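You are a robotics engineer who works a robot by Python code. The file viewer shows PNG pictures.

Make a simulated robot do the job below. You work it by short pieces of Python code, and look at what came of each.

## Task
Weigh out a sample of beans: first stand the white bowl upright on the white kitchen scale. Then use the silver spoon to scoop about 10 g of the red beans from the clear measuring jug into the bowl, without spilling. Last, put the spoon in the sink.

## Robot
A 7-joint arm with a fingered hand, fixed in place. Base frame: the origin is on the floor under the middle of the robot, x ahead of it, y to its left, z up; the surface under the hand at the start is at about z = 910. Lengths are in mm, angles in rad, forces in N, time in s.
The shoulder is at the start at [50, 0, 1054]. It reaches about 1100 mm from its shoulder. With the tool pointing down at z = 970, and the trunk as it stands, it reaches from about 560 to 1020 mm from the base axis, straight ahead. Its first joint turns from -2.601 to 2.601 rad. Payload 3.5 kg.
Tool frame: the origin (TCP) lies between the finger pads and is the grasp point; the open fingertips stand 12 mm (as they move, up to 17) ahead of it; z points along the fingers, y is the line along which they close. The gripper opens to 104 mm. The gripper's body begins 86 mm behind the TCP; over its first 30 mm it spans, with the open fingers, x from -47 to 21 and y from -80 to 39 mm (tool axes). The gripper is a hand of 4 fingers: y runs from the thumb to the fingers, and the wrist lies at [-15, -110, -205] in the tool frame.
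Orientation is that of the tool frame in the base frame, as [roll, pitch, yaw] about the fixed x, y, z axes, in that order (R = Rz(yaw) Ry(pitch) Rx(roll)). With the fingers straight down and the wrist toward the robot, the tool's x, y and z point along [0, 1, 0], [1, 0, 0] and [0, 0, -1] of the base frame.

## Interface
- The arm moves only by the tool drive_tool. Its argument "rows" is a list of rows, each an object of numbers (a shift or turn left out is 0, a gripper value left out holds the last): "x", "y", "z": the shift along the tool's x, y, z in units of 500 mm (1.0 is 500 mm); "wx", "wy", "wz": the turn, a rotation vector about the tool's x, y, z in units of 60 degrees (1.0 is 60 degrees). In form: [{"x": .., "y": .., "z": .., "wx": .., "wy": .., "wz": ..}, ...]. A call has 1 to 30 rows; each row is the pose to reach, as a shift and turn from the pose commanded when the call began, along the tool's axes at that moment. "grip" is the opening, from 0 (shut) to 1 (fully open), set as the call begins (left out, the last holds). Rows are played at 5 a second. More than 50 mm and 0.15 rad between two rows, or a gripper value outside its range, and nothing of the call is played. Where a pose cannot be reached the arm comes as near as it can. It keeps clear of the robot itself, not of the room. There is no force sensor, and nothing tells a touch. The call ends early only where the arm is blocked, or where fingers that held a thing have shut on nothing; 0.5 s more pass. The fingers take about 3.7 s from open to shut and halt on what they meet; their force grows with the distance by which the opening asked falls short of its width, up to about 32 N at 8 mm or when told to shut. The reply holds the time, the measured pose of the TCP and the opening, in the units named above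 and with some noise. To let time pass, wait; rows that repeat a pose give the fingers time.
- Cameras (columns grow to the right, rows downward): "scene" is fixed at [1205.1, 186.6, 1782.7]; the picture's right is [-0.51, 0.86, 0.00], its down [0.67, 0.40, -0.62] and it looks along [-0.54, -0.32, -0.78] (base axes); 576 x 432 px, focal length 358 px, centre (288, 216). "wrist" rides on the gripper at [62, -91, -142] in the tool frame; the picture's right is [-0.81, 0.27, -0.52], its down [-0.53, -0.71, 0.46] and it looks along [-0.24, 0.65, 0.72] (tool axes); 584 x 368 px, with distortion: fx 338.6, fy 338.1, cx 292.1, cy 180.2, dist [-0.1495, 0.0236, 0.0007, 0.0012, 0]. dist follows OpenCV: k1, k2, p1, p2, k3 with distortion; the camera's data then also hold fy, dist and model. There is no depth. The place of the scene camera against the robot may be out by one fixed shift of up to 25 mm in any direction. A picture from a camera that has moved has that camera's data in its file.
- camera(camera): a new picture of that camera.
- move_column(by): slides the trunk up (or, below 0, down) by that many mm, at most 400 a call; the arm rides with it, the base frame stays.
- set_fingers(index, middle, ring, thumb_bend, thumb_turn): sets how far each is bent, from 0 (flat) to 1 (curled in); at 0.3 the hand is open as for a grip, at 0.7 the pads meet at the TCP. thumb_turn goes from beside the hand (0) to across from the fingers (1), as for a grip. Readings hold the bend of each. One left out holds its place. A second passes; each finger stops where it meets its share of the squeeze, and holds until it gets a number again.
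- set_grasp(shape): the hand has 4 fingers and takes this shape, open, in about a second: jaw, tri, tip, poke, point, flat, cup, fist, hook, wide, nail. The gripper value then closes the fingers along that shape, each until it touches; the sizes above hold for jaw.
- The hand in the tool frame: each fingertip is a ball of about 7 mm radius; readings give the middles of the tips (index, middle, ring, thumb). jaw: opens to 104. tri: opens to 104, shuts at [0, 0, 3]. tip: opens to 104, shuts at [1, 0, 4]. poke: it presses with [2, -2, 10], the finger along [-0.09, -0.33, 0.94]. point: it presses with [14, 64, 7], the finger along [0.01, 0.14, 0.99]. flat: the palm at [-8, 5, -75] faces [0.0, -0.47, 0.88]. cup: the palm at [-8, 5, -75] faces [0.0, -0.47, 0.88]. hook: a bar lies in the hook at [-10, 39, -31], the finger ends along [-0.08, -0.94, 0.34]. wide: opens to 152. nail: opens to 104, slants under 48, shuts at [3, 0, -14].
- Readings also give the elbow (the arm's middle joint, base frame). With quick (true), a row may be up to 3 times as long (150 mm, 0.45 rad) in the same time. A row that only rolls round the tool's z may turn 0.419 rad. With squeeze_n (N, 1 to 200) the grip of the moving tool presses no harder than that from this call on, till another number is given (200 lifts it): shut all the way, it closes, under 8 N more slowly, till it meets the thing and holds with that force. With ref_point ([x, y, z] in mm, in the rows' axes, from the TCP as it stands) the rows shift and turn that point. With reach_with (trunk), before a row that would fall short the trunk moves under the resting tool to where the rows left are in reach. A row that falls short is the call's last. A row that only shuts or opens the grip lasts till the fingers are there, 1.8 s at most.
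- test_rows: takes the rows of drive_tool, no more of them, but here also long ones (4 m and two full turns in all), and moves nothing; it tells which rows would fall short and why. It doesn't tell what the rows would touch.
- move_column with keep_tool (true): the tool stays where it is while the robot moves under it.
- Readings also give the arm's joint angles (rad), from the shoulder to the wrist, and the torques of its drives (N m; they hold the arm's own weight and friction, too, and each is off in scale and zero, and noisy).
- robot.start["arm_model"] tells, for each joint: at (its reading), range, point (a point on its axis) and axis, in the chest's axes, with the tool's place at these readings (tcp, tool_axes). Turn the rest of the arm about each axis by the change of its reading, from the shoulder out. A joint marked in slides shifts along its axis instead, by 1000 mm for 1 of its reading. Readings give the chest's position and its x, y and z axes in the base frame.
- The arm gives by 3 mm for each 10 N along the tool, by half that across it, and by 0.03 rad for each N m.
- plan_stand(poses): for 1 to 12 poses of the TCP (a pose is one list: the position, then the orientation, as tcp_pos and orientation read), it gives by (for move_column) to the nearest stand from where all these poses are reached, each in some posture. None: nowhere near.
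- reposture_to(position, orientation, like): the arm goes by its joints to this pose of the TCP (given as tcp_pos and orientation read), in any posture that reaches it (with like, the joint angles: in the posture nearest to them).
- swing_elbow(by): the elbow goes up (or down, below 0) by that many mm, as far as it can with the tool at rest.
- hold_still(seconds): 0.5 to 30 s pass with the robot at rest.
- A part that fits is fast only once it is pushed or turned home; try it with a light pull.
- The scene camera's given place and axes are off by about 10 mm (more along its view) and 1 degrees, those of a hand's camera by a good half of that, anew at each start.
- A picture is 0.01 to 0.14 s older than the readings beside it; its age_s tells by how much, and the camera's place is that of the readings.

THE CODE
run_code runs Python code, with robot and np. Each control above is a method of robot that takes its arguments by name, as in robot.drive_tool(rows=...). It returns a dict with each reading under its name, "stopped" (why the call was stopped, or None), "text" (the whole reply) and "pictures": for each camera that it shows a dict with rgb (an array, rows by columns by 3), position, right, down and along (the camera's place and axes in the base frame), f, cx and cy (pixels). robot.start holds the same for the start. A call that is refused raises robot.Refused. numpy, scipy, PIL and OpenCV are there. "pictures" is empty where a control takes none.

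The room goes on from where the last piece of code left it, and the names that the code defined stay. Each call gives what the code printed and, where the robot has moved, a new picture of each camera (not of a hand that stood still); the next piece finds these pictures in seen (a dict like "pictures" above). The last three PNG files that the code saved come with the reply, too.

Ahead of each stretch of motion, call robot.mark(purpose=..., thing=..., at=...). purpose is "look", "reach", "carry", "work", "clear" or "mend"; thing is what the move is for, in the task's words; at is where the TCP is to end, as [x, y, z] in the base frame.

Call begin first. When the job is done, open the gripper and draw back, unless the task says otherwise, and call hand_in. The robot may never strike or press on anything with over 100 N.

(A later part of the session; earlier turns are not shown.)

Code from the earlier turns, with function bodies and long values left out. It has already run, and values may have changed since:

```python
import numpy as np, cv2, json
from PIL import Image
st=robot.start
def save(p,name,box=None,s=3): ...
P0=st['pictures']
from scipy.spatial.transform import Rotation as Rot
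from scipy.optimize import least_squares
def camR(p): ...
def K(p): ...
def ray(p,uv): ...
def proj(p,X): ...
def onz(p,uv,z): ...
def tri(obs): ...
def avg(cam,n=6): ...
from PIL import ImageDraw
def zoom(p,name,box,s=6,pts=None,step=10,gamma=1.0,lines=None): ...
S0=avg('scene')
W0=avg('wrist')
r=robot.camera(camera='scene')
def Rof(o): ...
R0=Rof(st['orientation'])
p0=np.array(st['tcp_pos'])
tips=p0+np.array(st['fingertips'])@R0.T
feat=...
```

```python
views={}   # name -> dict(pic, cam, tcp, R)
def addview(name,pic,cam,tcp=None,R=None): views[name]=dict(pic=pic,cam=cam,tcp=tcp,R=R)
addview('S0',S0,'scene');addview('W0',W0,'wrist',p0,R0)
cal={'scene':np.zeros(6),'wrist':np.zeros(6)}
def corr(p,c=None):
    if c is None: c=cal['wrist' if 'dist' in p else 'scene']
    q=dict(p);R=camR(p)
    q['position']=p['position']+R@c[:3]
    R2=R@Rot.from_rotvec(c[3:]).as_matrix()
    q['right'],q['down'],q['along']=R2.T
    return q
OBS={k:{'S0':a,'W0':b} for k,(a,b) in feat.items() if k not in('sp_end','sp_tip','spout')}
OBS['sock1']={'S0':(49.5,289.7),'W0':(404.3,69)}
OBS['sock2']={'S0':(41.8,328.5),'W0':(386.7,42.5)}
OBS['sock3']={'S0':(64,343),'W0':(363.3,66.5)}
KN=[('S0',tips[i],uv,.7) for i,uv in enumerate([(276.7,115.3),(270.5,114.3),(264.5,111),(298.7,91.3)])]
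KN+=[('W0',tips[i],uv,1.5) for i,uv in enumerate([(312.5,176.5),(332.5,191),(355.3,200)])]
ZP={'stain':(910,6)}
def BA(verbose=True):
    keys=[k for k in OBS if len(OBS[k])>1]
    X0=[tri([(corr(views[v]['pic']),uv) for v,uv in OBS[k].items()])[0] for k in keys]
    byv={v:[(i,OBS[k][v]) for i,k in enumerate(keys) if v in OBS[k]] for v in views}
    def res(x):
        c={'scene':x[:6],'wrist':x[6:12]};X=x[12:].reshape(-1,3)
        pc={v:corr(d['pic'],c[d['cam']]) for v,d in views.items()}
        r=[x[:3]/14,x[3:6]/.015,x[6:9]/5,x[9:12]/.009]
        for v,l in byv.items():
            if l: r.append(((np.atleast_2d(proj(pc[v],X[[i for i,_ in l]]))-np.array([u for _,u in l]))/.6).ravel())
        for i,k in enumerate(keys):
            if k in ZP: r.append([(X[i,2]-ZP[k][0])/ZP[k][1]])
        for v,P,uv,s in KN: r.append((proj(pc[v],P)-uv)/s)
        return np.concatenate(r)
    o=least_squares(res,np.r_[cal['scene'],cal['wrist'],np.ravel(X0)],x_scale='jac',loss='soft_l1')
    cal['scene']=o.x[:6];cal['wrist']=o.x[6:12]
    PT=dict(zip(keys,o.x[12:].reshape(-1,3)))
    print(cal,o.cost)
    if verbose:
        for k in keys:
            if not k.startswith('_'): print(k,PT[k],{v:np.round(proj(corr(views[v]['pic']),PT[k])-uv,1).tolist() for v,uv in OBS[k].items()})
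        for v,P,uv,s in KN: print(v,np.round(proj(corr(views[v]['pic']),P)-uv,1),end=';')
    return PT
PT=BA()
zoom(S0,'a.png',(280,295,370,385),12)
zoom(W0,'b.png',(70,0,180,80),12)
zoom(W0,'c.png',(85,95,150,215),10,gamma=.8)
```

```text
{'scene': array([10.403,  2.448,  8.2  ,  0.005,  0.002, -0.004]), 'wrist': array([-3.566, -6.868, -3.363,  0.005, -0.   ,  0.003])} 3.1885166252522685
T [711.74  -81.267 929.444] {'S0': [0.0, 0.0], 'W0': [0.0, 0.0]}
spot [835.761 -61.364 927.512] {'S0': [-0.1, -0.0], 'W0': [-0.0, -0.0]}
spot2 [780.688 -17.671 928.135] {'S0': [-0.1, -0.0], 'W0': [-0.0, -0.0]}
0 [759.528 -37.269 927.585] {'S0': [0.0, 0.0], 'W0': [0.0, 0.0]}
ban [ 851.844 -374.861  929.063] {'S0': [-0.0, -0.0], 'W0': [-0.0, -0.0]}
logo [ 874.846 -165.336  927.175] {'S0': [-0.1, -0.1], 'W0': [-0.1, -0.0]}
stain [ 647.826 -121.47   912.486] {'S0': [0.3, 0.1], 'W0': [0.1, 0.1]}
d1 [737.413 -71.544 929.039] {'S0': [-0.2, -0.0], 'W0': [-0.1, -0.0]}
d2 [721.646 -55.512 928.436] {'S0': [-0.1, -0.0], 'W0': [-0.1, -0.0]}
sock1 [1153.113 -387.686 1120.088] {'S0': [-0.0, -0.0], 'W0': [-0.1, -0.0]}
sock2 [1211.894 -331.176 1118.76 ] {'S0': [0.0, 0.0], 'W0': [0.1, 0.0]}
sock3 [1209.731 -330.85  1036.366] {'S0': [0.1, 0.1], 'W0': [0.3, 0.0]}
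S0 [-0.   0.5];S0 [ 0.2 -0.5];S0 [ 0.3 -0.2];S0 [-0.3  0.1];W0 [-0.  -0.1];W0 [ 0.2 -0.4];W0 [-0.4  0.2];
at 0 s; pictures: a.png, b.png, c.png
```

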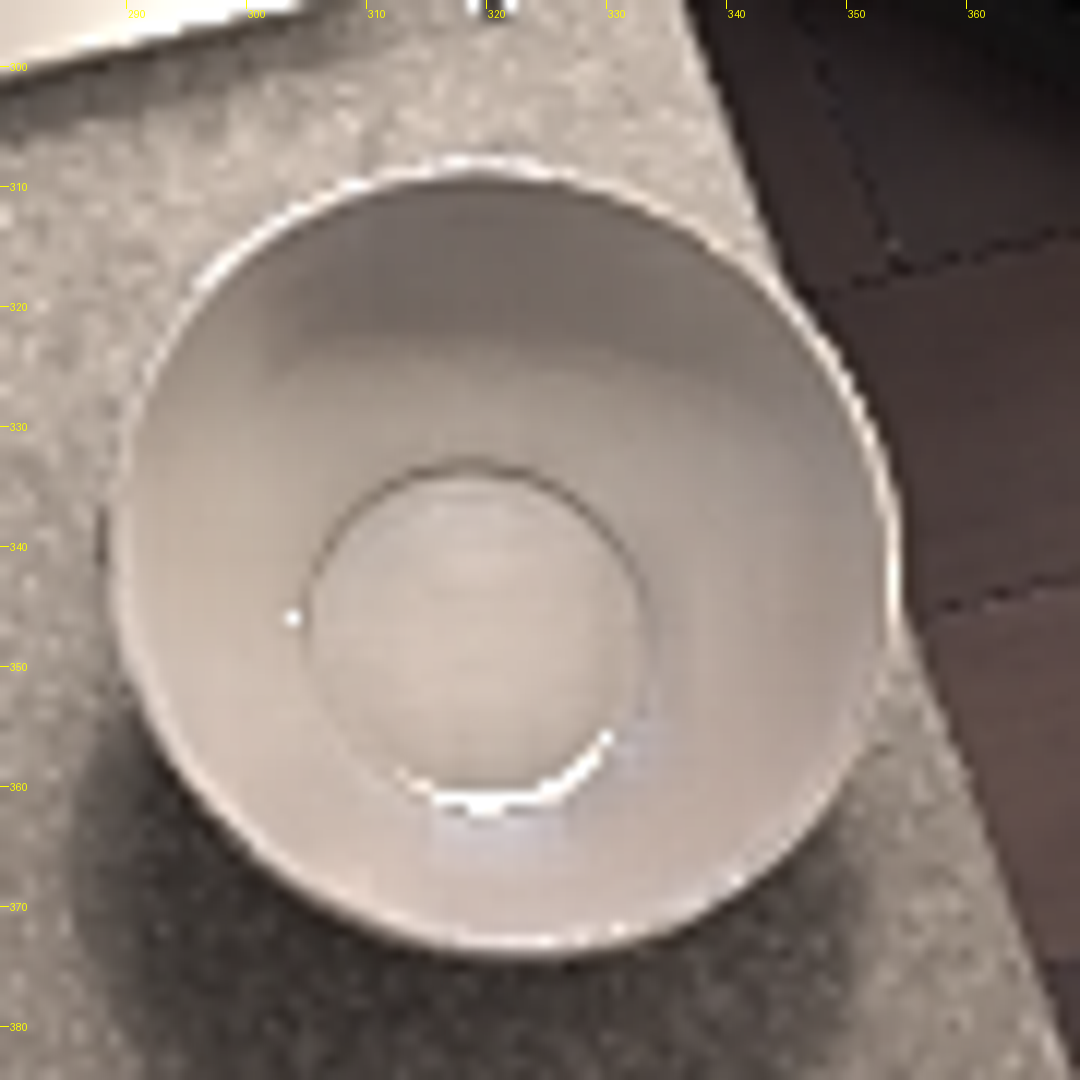

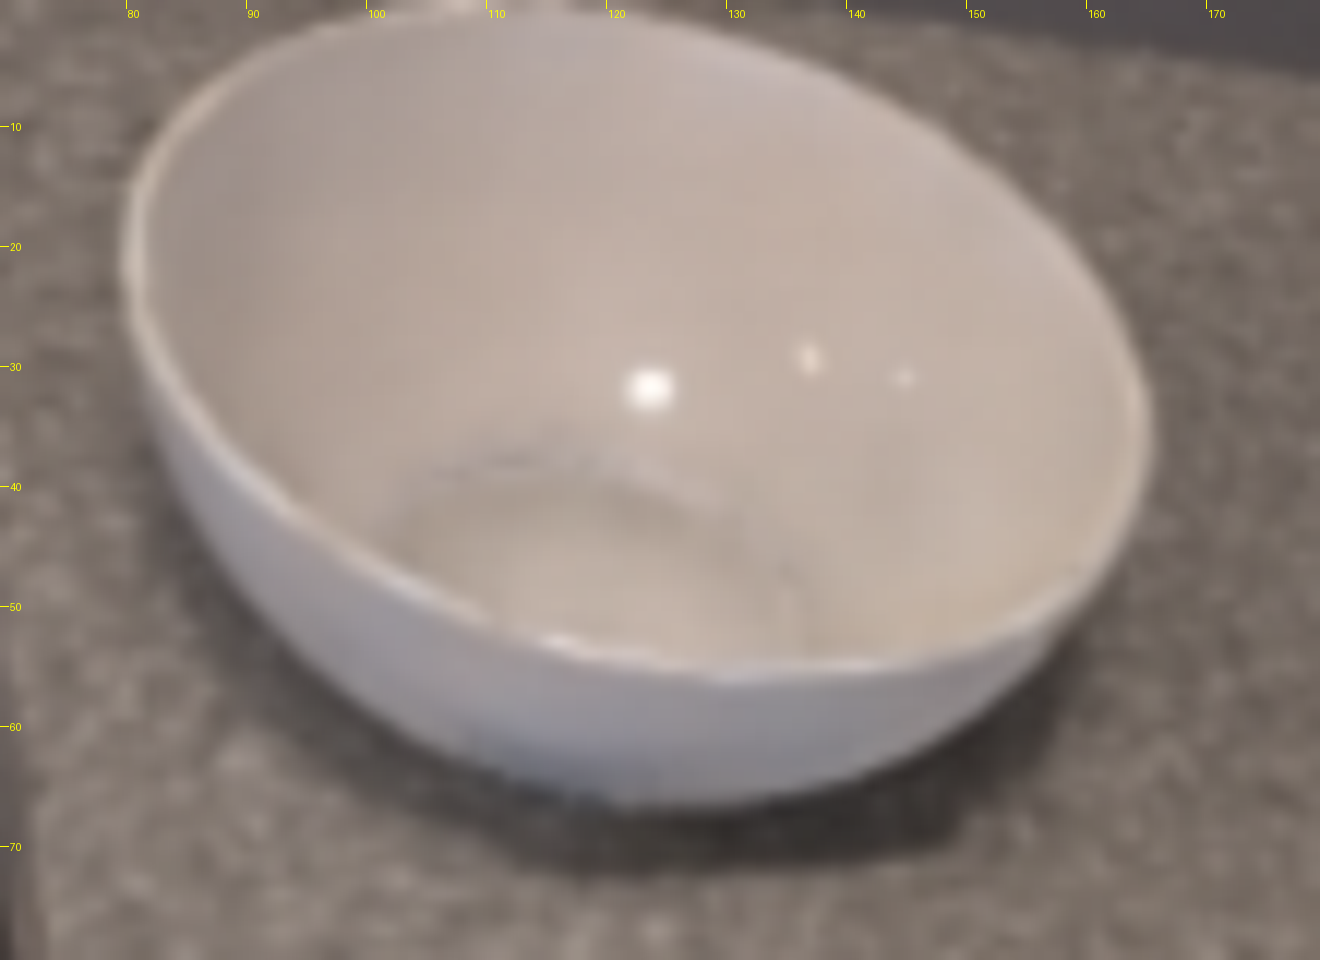

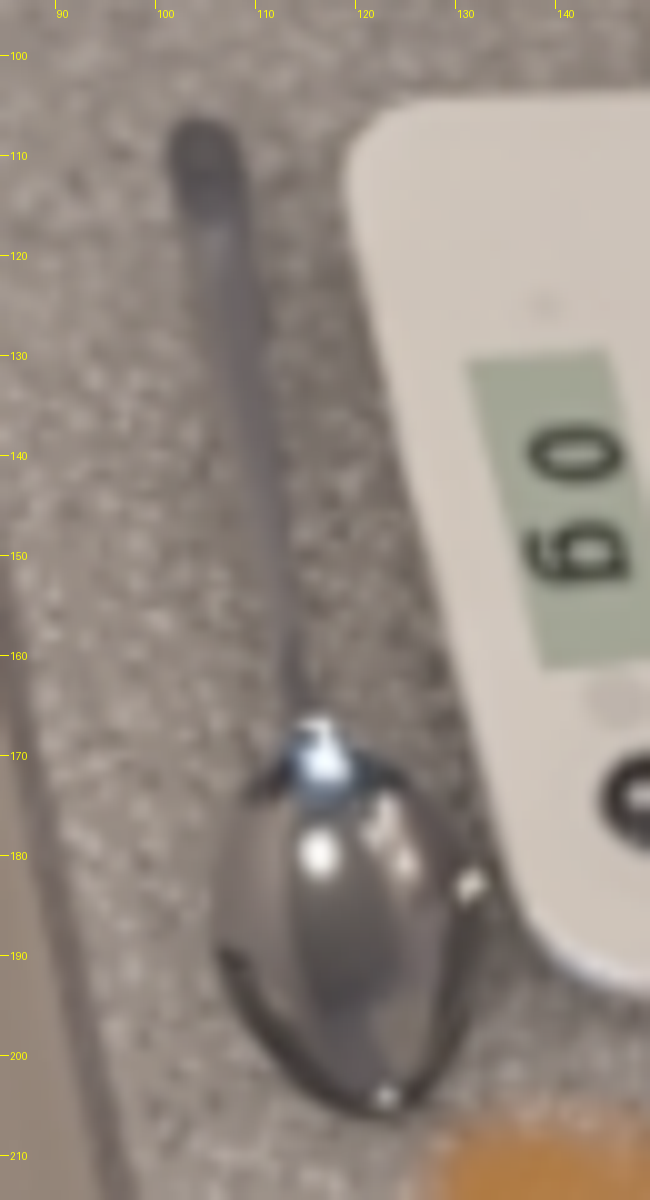

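```python
def zp(box,s,pts): return np.array(pts,float)/s+np.array(box[:2])-.5
bowlS=zp((280,295),12,[(480,155),(300,198),(190,285),(125,430),(106,560),(130,700),(250,855),(400,938),(530,957),(690,920),(830,805),(903,580),(880,440),(790,290),(640,192)])
bowlW=zp((70,0),12,[(120,250),(150,150),(250,60),(400,5),(650,8),(850,75),(1050,210),(1154,420),(1120,540),(1000,640),(750,682),(500,632),(300,530),(160,390)])
def fitcirc(obs,x0):
    def res(x): return np.concatenate([np.linalg.norm(onz(corr(p),u,x[2])[:,:2]-x[:2],axis=1)-x[3] for p,u in obs])
    o=least_squares(res,x0);return o.x,np.round(o.fun,1)
print('bowl',*fitcirc([(S0,bowlS),(W0,bowlW)],[880,100,975,78]))
inS=zp((280,295),12,[(470,465),(350,520),(302,630),(350,745),(485,803),(605,740),(648,640),(600,520)])
for z in(915,920,925):
    X=onz(corr(S0),inS,z);o=least_squares(lambda x:np.linalg.norm(X[:,:2]-x[:2],axis=1)-x[2],[880,100,30]);print(z,o.x)
jugS=zp((210,150),7,[(300,86),(370,95),(425,130),(447,190),(425,245),(370,282),(300,293),(230,282),(255,92)])
jugW=zp((90,90),5,[(850,620),(760,640),(680,715),(650,810),(670,930),(740,1030),(830,1085),(920,1090),(950,655),(1030,720)])
print('jug',*fitcirc([(S0,jugS),(W0,jugW)],[630,-280,1050,58]))
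jbS=zp((210,150),7,[(225,455),(270,487),(325,497),(385,482),(430,445)])
jbW=zp((90,90),5,[(510,960),(520,1030),(560,1095),(620,1138),(670,1146)])
print('jugbase',*fitcirc([(S0,jbS),(W0,jbW)],[630,-280,915,48]))
for k in('sp_end','sp_tip','spout'): print(k,*tri([(corr(S0),feat[k][0]),(corr(W0),feat[k][1])]))
print('neck',*tri([(corr(S0),(310.5,254.5)),(corr(W0),(116,168.5))]))
print('scale',onz(corr(S0),[(221.5,256.5),(297,241.3),(312.7,293),(230.5,312)],928))
print('scaleW',onz(corr(W0),[(255+4,177),(138,195.5),(117.5,104.5),(230,103.5)],928))
print('disp',onz(corr(W0),[(131,130.5),(145,129.3),(153.3,160),(139,161.5)],928))
print('edge',onz(corr(S0),[(284,150),(315,237),(345,319),(381,420)],911))
print('sink',onz(corr(S0),[(142,110),(234,96),(251,177),(143,188)],912))
print('kettle',onz(corr(S0),(151,378),1130),'faucet',onz(corr(S0),(129,148),915))
# bean level: far edge of the beans against jug wall
```

```text
bowl [908.302 111.196 976.821  74.783] [ 0.5  0.2 -0.  -2.3 -1.2  0.8  0.2  0.3  0.3  0.2  0.3  0.3  0.7  1.2 -0.1 -0.2 -0.9 -2.  -1.3  0.3  0.5  1.6  0.5 -0.3 -0.1  0.1 -0.1  0.   0.5]
915 [905.411 109.717  33.557]
920 [907.107 110.206  33.362]
925 [908.803 110.696  33.167]
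jug [ 622.507 -263.623 1053.246   59.108] [ 0.6  0.4 -0.5 -0.7  1.1  1.6 -0.  -0.1  1.5  0.  -0.6 -0.5  0.1  0.2 -0.2 -0.3 -1.7 -1.2  0.2]
jugbase [ 622.733 -262.915  915.187   51.353] [ 0.2 -0.4  0.1 -0.   0.6 -0.5 -0.3 -0.1  0.5 -0.2]
sp_end [785.16   51.022 912.788] [0.2, 0.2]
sp_tip [647.386 -76.519 923.487] [0.4, 0.4]
spout [ 638.266 -334.368 1049.483] [0.7, 0.7]
neck [692.623 -32.548 922.861] [1.8, 1.8]
scale [[ 828.67  -238.421  928.   ]
 [ 675.619  -84.351  928.   ]
 [ 795.549   31.992  928.   ]
 [ 947.173 -119.019  928.   ]]
scaleW [[ 825.833 -238.321  928.   ]
 [ 671.625  -85.28   928.   ]
 [ 792.33    31.969  928.   ]
 [ 945.079 -119.988  928.   ]]
disp [[763.043 -14.136 928.   ]
 [780.02  -29.861 928.   ]
 [738.144 -71.558 928.   ]
 [721.954 -55.553 928.   ]]
edge [[ 339.715 -332.858  911.   ]
 [ 624.209  -52.062  911.   ]
 [ 808.586  132.607  911.   ]
 [ 972.655  294.158  911.   ]]
sink [[ 430.132 -952.084  912.   ]
 [ 155.478 -693.26   912.   ]
 [ 516.824 -356.01   912.   ]
 [ 743.198 -631.255  912.   ]]
kettle [1171.182  -88.657 1130.   ] faucet [ 626.268 -817.587  915.   ]
at 0 s; pictures: none, as the robot has not moved
```

```python
JUG=np.array([622.5,-263.5]);JZ=1053.2
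def jug_r(z): return 49.5+(57-49.5)*(z-915)/(1053-915)
def onjug(p,uv):
    p=corr(p);best=None
    for z in np.arange(1053,930,-.5):
        X=onz(p,uv,z)
        d=X[:2]-JUG
        if np.linalg.norm(d)>jug_r(z)-2 and d@ray(p,uv)[:2]>0: return X
for uv in [(243,231),(258,235),(269,238),(280,250),(287,270),(285,288)]: print(onjug(W0,uv))
for uv in [(242,179),(252,173.5),(262,174.5),(268,178)]: print('S',onjug(S0,uv))
AM=st['arm_model']
def fk(q,chest=np.array([0.6,0.1,1054.4]),full=False):
    R=np.eye(3);t=np.zeros(3);pts=[]
    for i in range(7):
        a=np.array(AM['axis'][i]);a/=np.linalg.norm(a);P=np.array(AM['point'][i]);d=q[i]-AM['at'][i]
        pts.append(R@P+t+chest)
        if AM['slides'][i]: Ri=np.eye(3);ti=a*d*1000
        else: Ri=Rot.from_rotvec(a*d).as_matrix();ti=P-Ri@P
        t=R@ti+t;R=R@Ri
    p=R@np.array(AM['tcp'])+t+chest;Rt=R@np.array(AM['tool_axes']).T
    return (p,Rt,pts) if full else (p,Rt)
LO,HI=np.array(AM['range']).T
def ik(p,R,q0,chestz=1054.4):
    ch=np.array([0.6,0.1,chestz])
    def res(q):
        a,b=fk(q,ch);return np.r_[a-p,300*Rot.from_matrix(b@R.T).as_rotvec(),(q[2]-q[3])*100]
    o=least_squares(res,np.clip(q0,LO+1e-4,HI-1e-4),bounds=(LO,HI));return o.x,round(float(np.linalg.norm(o.fun)),1)
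def Rz(a): return Rot.from_euler('z',a,degrees=True).as_matrix()
def Rx(a): return Rot.from_euler('x',a,degrees=True).as_matrix()
def Ry(a): return Rot.from_euler('y',a,degrees=True).as_matrix()
RD=np.array([[0,1,0],[1,0,0],[0,0,-1.]])
def Rt(az,tilt=0): return Rz(az)@Ry(-tilt)@RD   # tool y toward azimuth az, fingers lean forward by tilt
CMD=[p0.copy(),RD.copy()]
from scipy.interpolate import PchipInterpolator, CubicSpline
from scipy.spatial.transform import RotationSpline
def path(wps,v=40,w=.12,start=None,nmin=2,ease=True):
    wps=[tuple(start or CMD)]+list(wps)
    P=np.array([a for a,_ in wps],float);Rs=Rot.from_matrix([b for _,b in wps])
    d=[max(np.linalg.norm(P[i+1]-P[i])/v,(Rs[i+1]*Rs[i].inv()).magnitude()/w,1e-3) for i in range(len(P)-1)]
    s=np.r_[0,np.cumsum(d)];fp=PchipInterpolator(s,P);fr=RotationSpline(s,Rs)
    n=max(nmin,int(np.ceil(s[-1]+(2 if ease else 0))))
    while 1:
        k=np.arange(n)+.5;vel=np.minimum(1,np.minimum(k,n-k)/2.) if ease else np.ones(n)
        t=np.r_[0,np.cumsum(vel)];t=t/t[-1]*s[-1]
        pp=fp(t);rr=fr(t)
        if np.linalg.norm(np.diff(pp,axis=0),axis=1).max()<49 and (rr[1:]*rr[:-1].inv()).magnitude().max()<.147: break
        n+=1
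    return list(zip(pp[1:],rr[1:].as_matrix()))
def torows(poses):
    p,R=CMD;rows=[]
    for a,b in poses:
        d=R.T@(a-p)/500;w=Rot.from_matrix(R.T@b).as_rotvec()/(np.pi/3)
        rows.append(dict(zip(('x','y','z','wx','wy','wz'),map(float,np.r_[d,w]))))
    return rows
LAST=st
def rep(r):
    global LAST;LAST=r
    e=np.array(r['tcp_pos'])-CMD[0];er=np.degrees(Rot.from_matrix(Rof(r['orientation'])@CMD[1].T).as_rotvec())
    print('t',r['time_s'],'stopped',r['stopped'],'tcp',r['tcp_pos'],'err',e.round(1),er.round(2),'grip',r['grip_width'],'\n q',r['joint angles'],'tau',r['joint torques'],'chest',r['chest position'][2],'\n tips',r['fingertips'],'bend',r['bend'])
def go(poses,**kw):
    assert len(poses)<=30,len(poses)
    r=robot.drive_tool(rows=torows(poses),**kw)
    CMD[0],CMD[1]=np.array(poses[-1][0],float),np.array(poses[-1][1])
    rep(r)
    if r['stopped']: print(r['text'])
    return r
def test(poses): print(robot.test_rows(rows=torows(poses))['text'])
WC_p=R0.T@(W0['position']-p0);WC_R=R0.T@camR(W0)
def wcam(p,R):
    q=dict(W0);q['position']=p+R@WC_p;q['right'],q['down'],q['along']=(R@WC_R).T;return corr(q)
BOWL=np.array([908.3,111.2]);az=7;ea=np.array([np.cos(np.radians(az)),np.sin(np.radians(az)),0])
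Rb=Rt(az,22);Pb=np.r_[BOWL,958]-67*ea
Ppre=Pb-Rb[:,2]*75
pp=path([(Ppre,Rb)]);test(pp+[(Pb,Rb)])
for a,b in pp: print(a.round(),proj(wcam(a,b),[[785,51,913],[740,10,920],[647,-76,923],[908,111,977]]).round().tolist())
print(ik(Pb,Rb,AM['at']))
```

```text
[ 666.158 -234.254 1007.   ]
[ 674.503 -256.896 1004.   ]
[ 674.841 -271.099 1011.5  ]
[ 666.807 -292.287 1012.   ]
[ 644.76  -311.493 1012.5  ]
[ 619.405 -316.355 1013.5  ]
S [ 611.162 -315.067 1005.   ]
S [ 582.206 -297.865 1012.5  ]
S [ 569.718 -269.95  1012.   ]
S [ 572.398 -246.672 1011.5  ]
every row is in reach
fingertips at the last pose, as now bent (base frame): [[896.0, 115.0, 978.0], [900.0, 98.0, 978.0], [900.0, 81.0, 981.0], [789.0, 96.0, 935.0]]
[ 531. -203. 1253.] [[105.0, 110.0], [110.0, 138.0], [124.0, 211.0], [125.0, 29.0]]
[ 547. -185. 1240.] [[107.0, 122.0], [113.0, 151.0], [128.0, 228.0], [128.0, 38.0]]
[ 569. -162. 1222.] [[111.0, 138.0], [117.0, 170.0], [134.0, 252.0], [133.0, 51.0]]
[ 592. -138. 1205.] [[115.0, 155.0], [122.0, 189.0], [141.0, 278.0], [138.0, 63.0]]
[ 614. -114. 1187.] [[120.0, 173.0], [128.0, 209.0], [149.0, 305.0], [144.0, 76.0]]
[ 636.  -90. 1169.] [[126.0, 192.0], [135.0, 231.0], [160.0, 336.0], [151.0, 89.0]]
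[ 658.  -67. 1151.] [[132.0, 212.0], [143.0, 255.0], [172.0, 369.0], [159.0, 103.0]]
[ 681.  -43. 1134.] [[141.0, 234.0], [153.0, 281.0], [188.0, 407.0], [168.0, 117.0]]
[ 703.  -19. 1116.] [[150.0, 257.0], [165.0, 309.0], [207.0, 448.0], [179.0, 131.0]]
[ 725.    5. 1098.] [[162.0, 283.0], [181.0, 341.0], [232.0, 493.0], [191.0, 146.0]]
[ 747.   28. 1081.] [[177.0, 311.0], [200.0, 377.0], [262.0, 546.0], [205.0, 162.0]]
[ 769.   52. 1063.] [[196.0, 343.0], [224.0, 417.0], [300.0, 615.0], [222.0, 179.0]]
[ 792.   76. 1045.] [[219.0, 379.0], [255.0, 462.0], [359.0, 780.0], [243.0, 196.0]]
[ 808.   94. 1032.] [[241.0, 409.0], [284.0, 499.0], [490.0, 1286.0], [261.0, 211.0]]
[ 814.  100. 1028.] [[249.0, 420.0], [294.0, 513.0], [602.0, 1725.0], [268.0, 215.0]]
(array([-0.107,  1.655,  0.11 ,  0.11 ,  0.022, -0.625, -0.025]), 0.0)
at 0 s; pictures: scene, wrist
```

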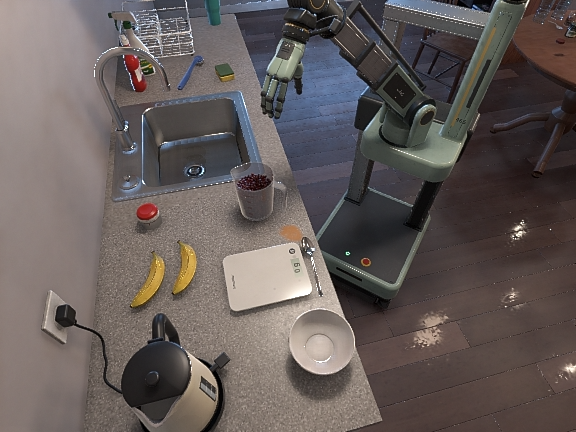

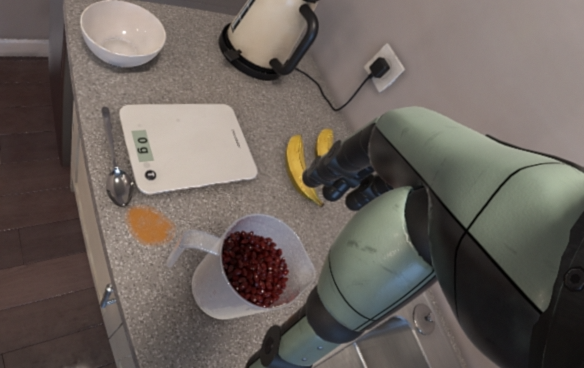

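```python
robot.mark(purpose='reach',thing='white bowl',at=Pb.round().tolist())
r=go(path([(np.array([640,20,1080.]),Rt(1,11))]),grip=0.45)
def snap(n):
    S=avg('scene',4);W=avg('wrist',4)
    Rm=camR(W)@WC_R.T;pm=W['position']-Rm@WC_p
    addview('S%d'%n,S,'scene',pm,Rm);addview('W%d'%n,W,'wrist',pm,Rm)
    views['W%d'%n]['tips']=views['S%d'%n]['tips']=pm+np.array(LAST['fingertips'])@Rm.T
    return S,W
S1,W1=snap(1)
T=views['W1']['tips']
print(proj(corr(S1),T),proj(corr(W1),T))
print({k:proj(corr(W1),X).round(1).tolist() for k,X in PT.items()})
zoom(W1,'a.png',(0,0,584,368),2.5,pts=proj(corr(W1),list(PT.values())+list(T)),step=20)
```

```text
t 3.1 stopped None tcp [638.7, 19.2, 1080.4] err [-1.3 -0.8  0.4] [ 0.   -0.03  0.04] grip 47.1 
 q [-0.002, 2.009, 0.045, 0.045, 0.014, -1.173, -0.016] tau [0.35, 15.82, 19.47, 6.66, 0.14, 0.95, 0.2] chest 1054.4 
 tips [[5.5, 30.1, 4.0], [-11.1, 30.5, 4.1], [-27.5, 30.7, -0.1], [0.2, -32.1, 2.7]] bend [0.52, 0.52, 0.52, 0.51, 1.0]
[[339.157 222.634]
 [332.944 220.09 ]
 [327.203 216.269]
 [346.806 208.053]] [[300.765 210.948]
 [322.979 224.395]
 [348.195 234.853]
 [277.959 314.001]]
{'T': [306.5, 314.5], 'spot': [308.0, 223.8], 'spot2': [270.9, 237.6], '0': [280.7, 260.3], 'ban': [461.4, 311.7], 'logo': [367.9, 241.1], 'stain': [318.7, 392.3], 'd1': [302.8, 290.3], 'd2': [287.9, 296.0], 'sock1': [512.0, 146.4], 'sock2': [486.8, 117.1], 'sock3': [457.0, 142.1]}
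at 3 s; pictures: scene, wrist, a.png
```

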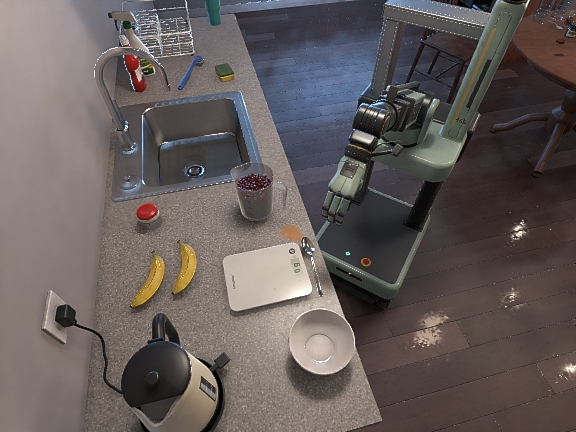

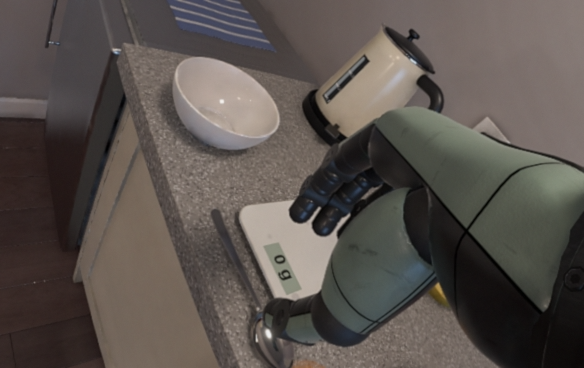

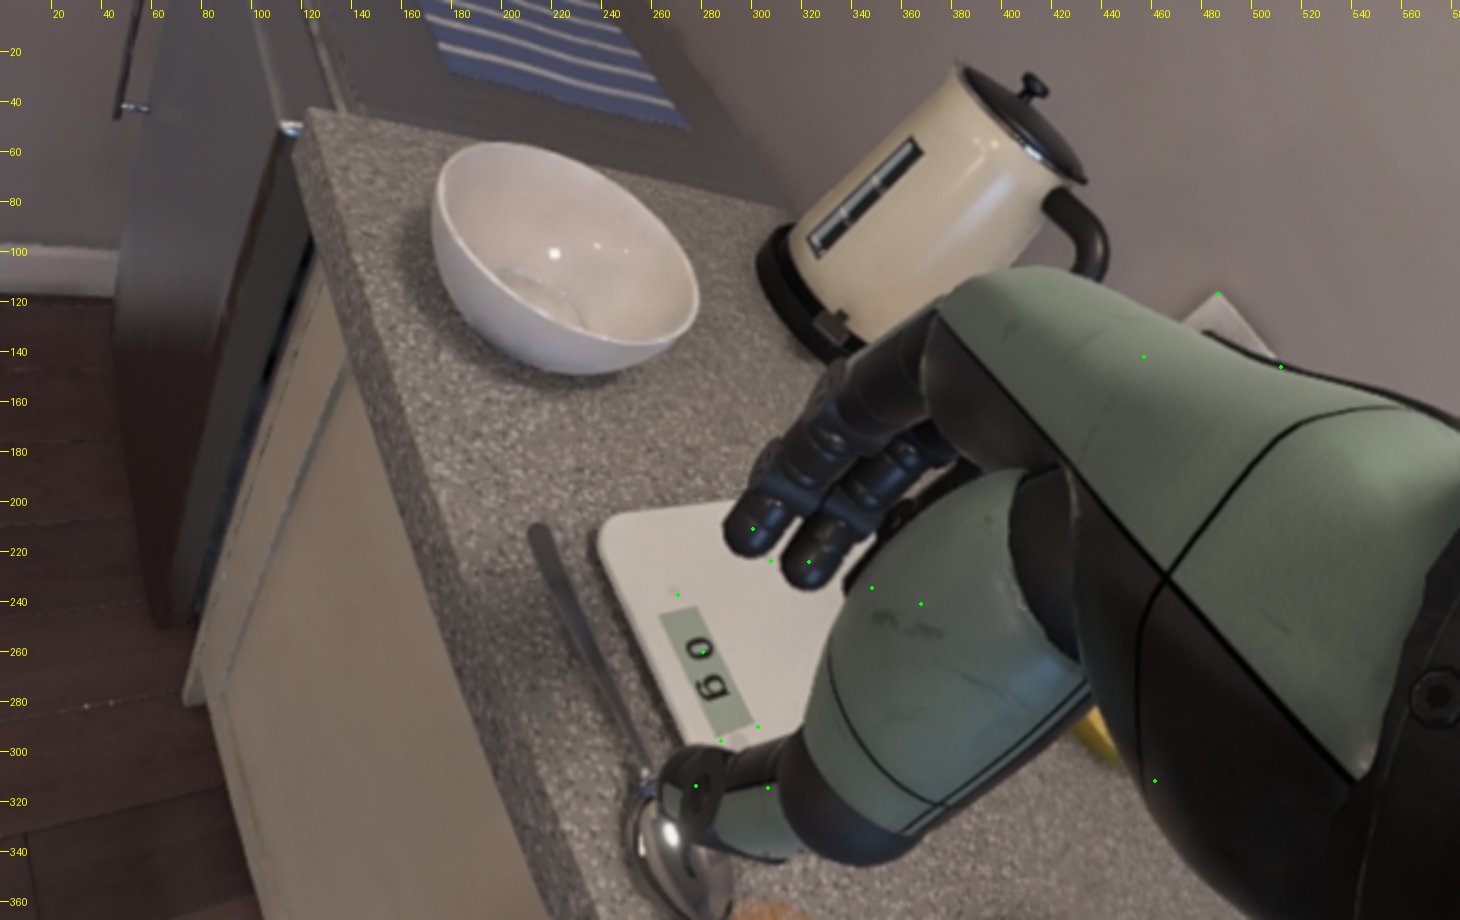

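```python
zoom(W1,'a.png',(195,195,335,368),7)
zoom(S1,'b.png',(295,175,375,305),9)
zoom(W1,'c.png',(105,15,445,160),4.5)
```

```text
at 3 s; pictures: a.png, b.png, c.png
```

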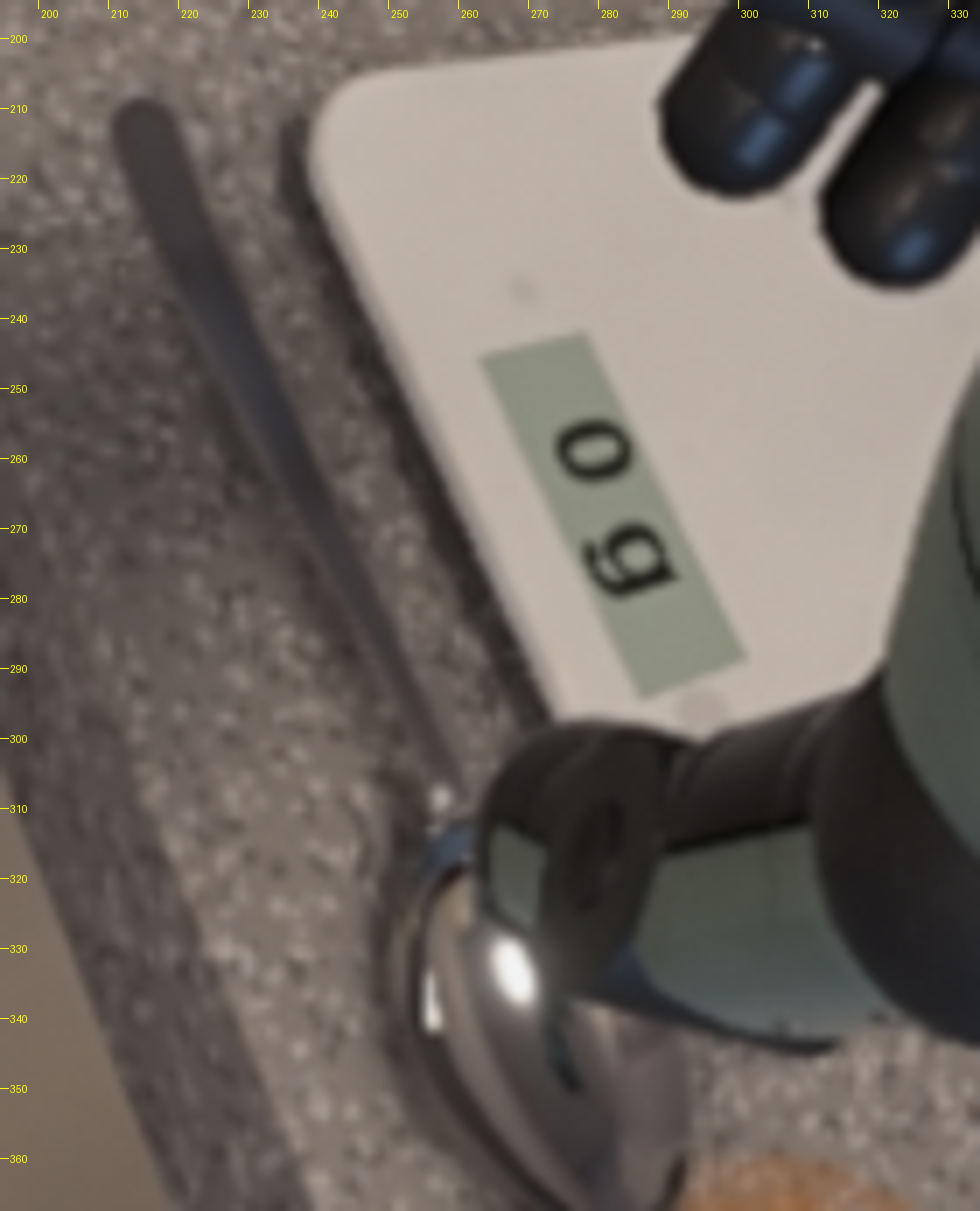

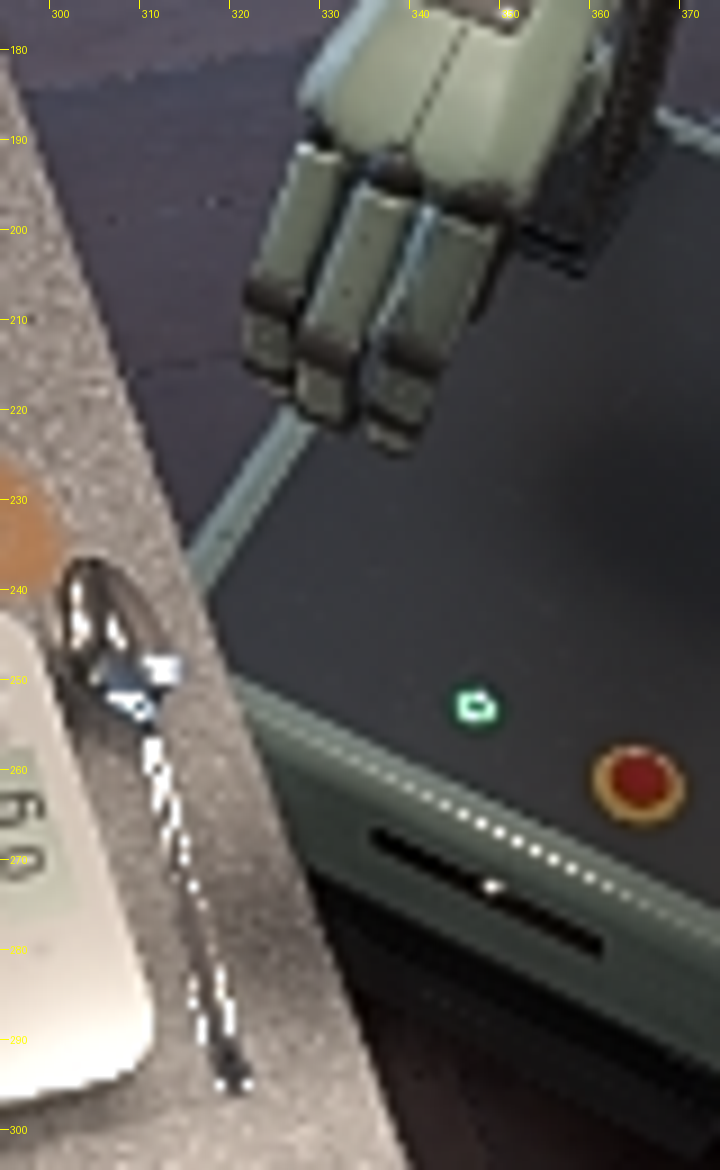

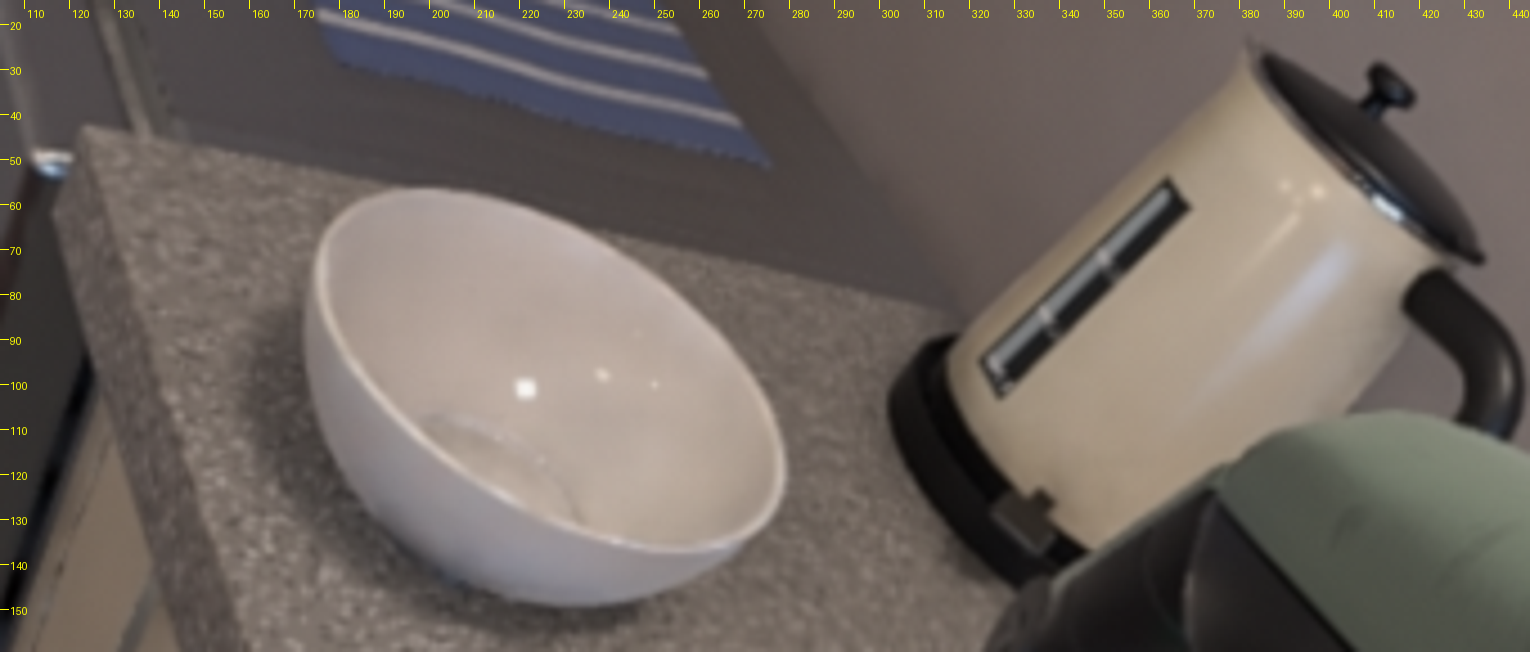

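```python
z1=lambda *p: tuple(zp((195,195),7,[p])[0])
z3=lambda *p: tuple(zp((105,15),4.5,[p])[0])
OBS['spot2']['W1']=z1(523,289);OBS['0']['W1']=z1(594,451);OBS['d1']['W1']=z1(748,660);OBS['d2']['W1']=z1(641,700)
OBS['d3']={'W0':(131,130.5),'W1':z1(477,357)};OBS['d4']={'W0':(145,129.3),'W1':z1(585,331)}
OBS['sock2']['W1']=(486.7,116)
OBS['corner']={'S0':(381.7,420.3),'W1':z3(83,125)}
OBS['kw1']={'S0':(200.7,375.3),'W1':z3(1191,208)}
OBS['kw2']={'S0':(198.7,387.2),'W1':z3(1169,177)}
OBS['kw3']={'S0':(215.5,389),'W1':z3(1001,398),'W0':(232.5,32)}
OBS['kw4']={'S0':(214.3,401),'W1':z3(979,362)}
KN+=[('W1',T[0],(299.8,211.5),1.5),('W1',T[1],(322.7,225),1.5),('S1',T[0],(338.3,222.3),.8)]
PT=BA()
bowlW1=zp((105,15),4.5,[(430,187),(360,202),(315,260),(325,340),(400,440),(500,505),(600,545),(680,553),(750,535),(786,470),(760,385),(680,290),(600,235),(520,200)])
print();print('bowl',*fitcirc([(S0,bowlS),(W0,bowlW),(W1,bowlW1)],[880,100,975,78]))
print('jug',*fitcirc([(S0,jugS),(W0,jugW)],[630,-280,1050,58]))
hW1=zp((195,195),7,[(137,100),(145,135),(177,215),(212,295),(252,385),(292,470),(330,552),(368,630),(405,705),(438,770)])
hW0=zp((85,95),10,[(205,150),(220,260),(240,370),(262,480),(282,590),(298,690)])
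hS=zp((295,175),9,[(234,1085),(214,1010),(195,930),(175,850),(160,785),(152,745)])
# vertical plane of spoon
E,_=tri([(corr(S0),feat['sp_end'][0]),(corr(W0),feat['sp_end'][1]),(corr(W1),hW1[0])]);print('end',E,_)
Tp,_=tri([(corr(S0),feat['sp_tip'][0]),(corr(W0),feat['sp_tip'][1])]);print('tip',Tp,_)
def curve_tri(pa,ua,pb,ub):
    co=np.polyfit(ub[:,1],ub[:,0],2);out=[]
    for u in ua:
        zs=np.arange(895,945,.1);X=np.array([onz(corr(pa),u,z) for z in zs[[0,-1]]]);X=X[0]+np.linspace(0,1,len(zs))[:,None]*(X[1]-X[0])
        q=proj(corr(pb),X);out.append(X[np.argmin(abs(np.polyval(co,q[:,1])-q[:,0]))])
    return np.array(out)
sd=(Tp-E)*[1,1,0];sd/=np.linalg.norm(sd);sn=np.array([-sd[1],sd[0],0]);print(sd,sn)
for X in (curve_tri(W1,hW1,S0,hS),curve_tri(W1,hW1,W0,hW0)):
    print(np.c_[X,(X-E)@sd,(X-E)@sn].round(1))
sc=onz(corr(W1),zp((195,195),7,[(320,205),(440,455),(560,705)]),PT['0'][2]);print((sc-E)@sd,(sc-E)@sn)
```

```text
{'scene': array([ 9.663,  0.452,  2.339,  0.001,  0.004, -0.008]), 'wrist': array([-2.499, -5.859, -4.311,  0.011, -0.005,  0.005])} 4.585918274009807
T [713.16  -78.257 929.208] {'S0': [0.0, 0.0], 'W0': [0.0, 0.0]}
spot [837.763 -57.867 927.704] {'S0': [-0.0, -0.0], 'W0': [-0.0, -0.0]}
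spot2 [782.45  -13.945 928.187] {'S0': [-0.0, 0.1], 'W0': [-0.1, -0.0], 'W1': [0.1, 0.1]}
0 [760.942 -33.996 927.665] {'S0': [0.0, -0.1], 'W0': [0.0, 0.1], 'W1': [-0.0, -0.1]}
ban [ 854.586 -372.591  927.788] {'S0': [-0.0, -0.0], 'W0': [-0.0, -0.0]}
logo [ 877.264 -162.191  926.963] {'S0': [-0.1, -0.1], 'W0': [-0.1, -0.0]}
stain [ 649.052 -118.749  911.931] {'S0': [0.2, 0.1], 'W0': [0.1, 0.0]}
d1 [738.953 -68.38  928.828] {'S0': [-0.2, -0.0], 'W0': [-0.1, -0.0], 'W1': [0.0, -0.0]}
d2 [723.103 -52.25  928.071] {'S0': [-0.1, 0.1], 'W0': [-0.1, 0.0], 'W1': [0.1, -0.0]}
sock1 [1156.916 -385.786 1120.195] {'S0': [-0.0, -0.0], 'W0': [-0.1, -0.0]}
sock2 [1215.805 -328.526 1119.798] {'S0': [0.0, 0.0], 'W0': [0.1, -0.2], 'W1': [-0.0, 0.2]}
sock3 [1213.742 -328.018 1036.713] {'S0': [0.2, 0.1], 'W0': [0.3, 0.0]}
d3 [765.262 -10.296 927.504] {'W0': [0.0, -0.1], 'W1': [-0.0, 0.1]}
d4 [781.447 -26.384 928.419] {'W0': [-0.0, 0.0], 'W1': [0.0, -0.0]}
corner [973.452 301.425 909.436] {'S0': [0.0, 0.0], 'W1': [0.0, 0.0]}
kw1 [1120.65   -37.038 1069.584] {'S0': [-0.2, -0.1], 'W1': [-0.2, -0.1]}
kw2 [1138.66   -26.25  1069.671] {'S0': [0.1, 0.1], 'W1': [0.1, 0.0]}
kw3 [1113.836  -28.009  961.149] {'S0': [-0.2, -0.1], 'W1': [-0.2, 0.0], 'W0': [-0.0, -0.1]}
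kw4 [1133.229  -14.943  960.621] {'S0': [0.2, 0.2], 'W1': [0.2, 0.1]}
S0 [-0.1  0.4];S0 [ 0.2 -0.5];S0 [ 0.4 -0.3];S0 [-0.4  0.1];W0 [-0.3  0.3];W0 [-0.  -0.1];W0 [-0.6  0.5];W1 [ 0.7 -0.4];W1 [-0.  -0.5];S1 [-0.  -0.1];
bowl [910.063 115.548 978.182  75.664] [-0.1 -0.3 -0.4 -2.6 -1.4  0.6 -0.1 -0.2 -0.3 -0.5 -0.6 -0.5 -0.1  0.4 -0.8 -0.7 -1.3 -2.  -0.9  0.7  0.7  1.4  0.  -0.8 -0.4 -0.1 -0.5 -0.5 -0.1
 -1.1 -1.9 -0.9  2.1  4.3  2.5  1.7 -0.2 -0.9 -1.   0.   2.6  2.5  1.8]
jug [ 623.657 -262.34  1052.434   59.29 ] [ 0.4  0.4 -0.3 -0.5  1.1  1.5 -0.1 -0.1  1.2  0.1 -0.6 -0.6 -0.1  0.1 -0.1 -0.1 -1.5 -1.1  0.2]
end [786.735  55.011 913.439] [0.1, 0.1, 0.1]
tip [648.466 -73.61  923.094] [0.3, 0.3]
[-0.732 -0.681  0.   ] [ 0.681 -0.732  0.   ]
[[786.6  55.1 913.7   0.   -0.1]
 [781.9  51.1 912.8   6.2  -0.5]
 [770.3  40.7 913.6  21.8  -0.7]
 [758.9  30.3 915.   37.2  -0.9]
 [746.4  19.2 916.8  54.   -1.2]
 [734.9   8.8 918.8  69.4  -1.5]
 [724.1  -0.7 920.7  83.8  -1.9]
 [714.1  -9.5 922.8  97.1  -2.3]
 [704.8 -17.7 924.8 109.5  -2.6]
 [696.8 -24.6 926.8 120.1  -3. ]]
[[787.   55.  913.3  -0.2   0.2]
 [783.2  50.9 911.3   5.4   0.6]
 [772.   40.4 911.6  20.8   0.7]
 [760.6  29.9 912.9  36.2   0.6]
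 [748.1  18.6 914.5  53.    0.4]
 [736.6   8.2 916.5  68.6   0.1]
 [725.9  -1.4 918.2  83.   -0.1]
 [715.9 -10.3 920.2  96.4  -0.4]
 [706.4 -18.6 922.2 109.   -0.8]
 [698.5 -25.7 924.  119.6  -1. ]]
[ 30.066  74.926 116.625] [15.778 18.602 20.854]
at 3 s; pictures: none, as the robot has not moved
```

```python
BOWL=np.array([910.,115.5]);JUG=np.array([623.6,-262.3])
sil=zp((105,15),4.5,[(304,340),(308,385),(318,425),(332,460),(352,492),(400,547),(435,572),(470,589),(520,602),(565,606),(610,603),(650,595),(690,580),(720,562)])
sil0=zp((70,0),12,[(160,435),(200,525),(260,610),(340,690),(430,750),(530,790),(680,812),(800,797),(900,757),(1000,690),(1050,640)])
for z in range(975,910,-5):
    print(z,np.linalg.norm(onz(corr(W1),sil,z)[:,:2]-BOWL,axis=1).min().round(1),np.linalg.norm(onz(corr(W0),sil0,z)[:,:2]-BOWL,axis=1).min().round(1))
sc=np.r_[onz(corr(S0),[(221.5,256.5),(297,241.3),(312.7,293),(230.5,312)],928)];print(sc,sc.mean(0))
```

```text
975 77.5 77.2
970 74.8 74.7
965 72.7 72.3
960 71.3 70.3
955 69.2 68.6
950 67.3 66.4
945 64.5 64.0
940 61.0 60.6
935 57.4 57.3
930 53.1 53.3
925 48.2 48.6
920 43.1 43.5
915 37.1 38.4
[[ 831.313 -235.383  928.   ]
 [ 677.045  -81.256  928.   ]
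 [ 796.916   35.645  928.   ]
 [ 949.79  -115.656  928.   ]] [813.766 -99.162 928.   ]
at 3 s; pictures: none, as the robot has not moved
```

```python
Rb=Rt(az,26);Pb=np.r_[BOWL,956]-67.5*ea+4*Rb[:,0]
robot.mark(purpose='reach',thing='white bowl',at=Pb.round().tolist())
pp=path([(Pb-Rb[:,2]*80-ea*8,Rb),(Pb-Rb[:,2]*35,Rb),(Pb,Rb)],v=32)
print(np.array([a for a,b in pp]).round())
r=go(pp)
S2,W2=snap(2)
zoom(W2,'a.png',(0,0,584,368),2.5,step=20)
zoom(S2,'b.png',(270,250,390,390),7)
```

```text
[[ 648.   26. 1080.]
 [ 671.   42. 1078.]
 [ 700.   61. 1073.]
 [ 727.   77. 1066.]
 [ 752.   90. 1056.]
 [ 774.   99. 1044.]
 [ 795.  105. 1031.]
 [ 814.  108. 1011.]
 [ 830.  110.  983.]
 [ 840.  111.  963.]
 [ 843.  111.  956.]]
t 5.8 stopped None tcp [841.7, 108.2, 955.2] err [-0.8 -3.  -0.8] [-0.04  0.35 -0.06] grip 47.1 
 q [-0.117, 1.634, 0.106, 0.106, 0.01, -0.536, -0.009] tau [-0.4, 20.28, 1.28, -0.48, -0.01, 1.28, 0.27] chest 1054.4 
 tips [[5.5, 30.1, 4.0], [-11.1, 30.5, 4.1], [-27.5, 30.7, -0.1], [0.2, -32.1, 2.7]] bend [0.52, 0.52, 0.52, 0.51, 1.0]
at 6 s; pictures: scene, wrist, a.png, b.png
```

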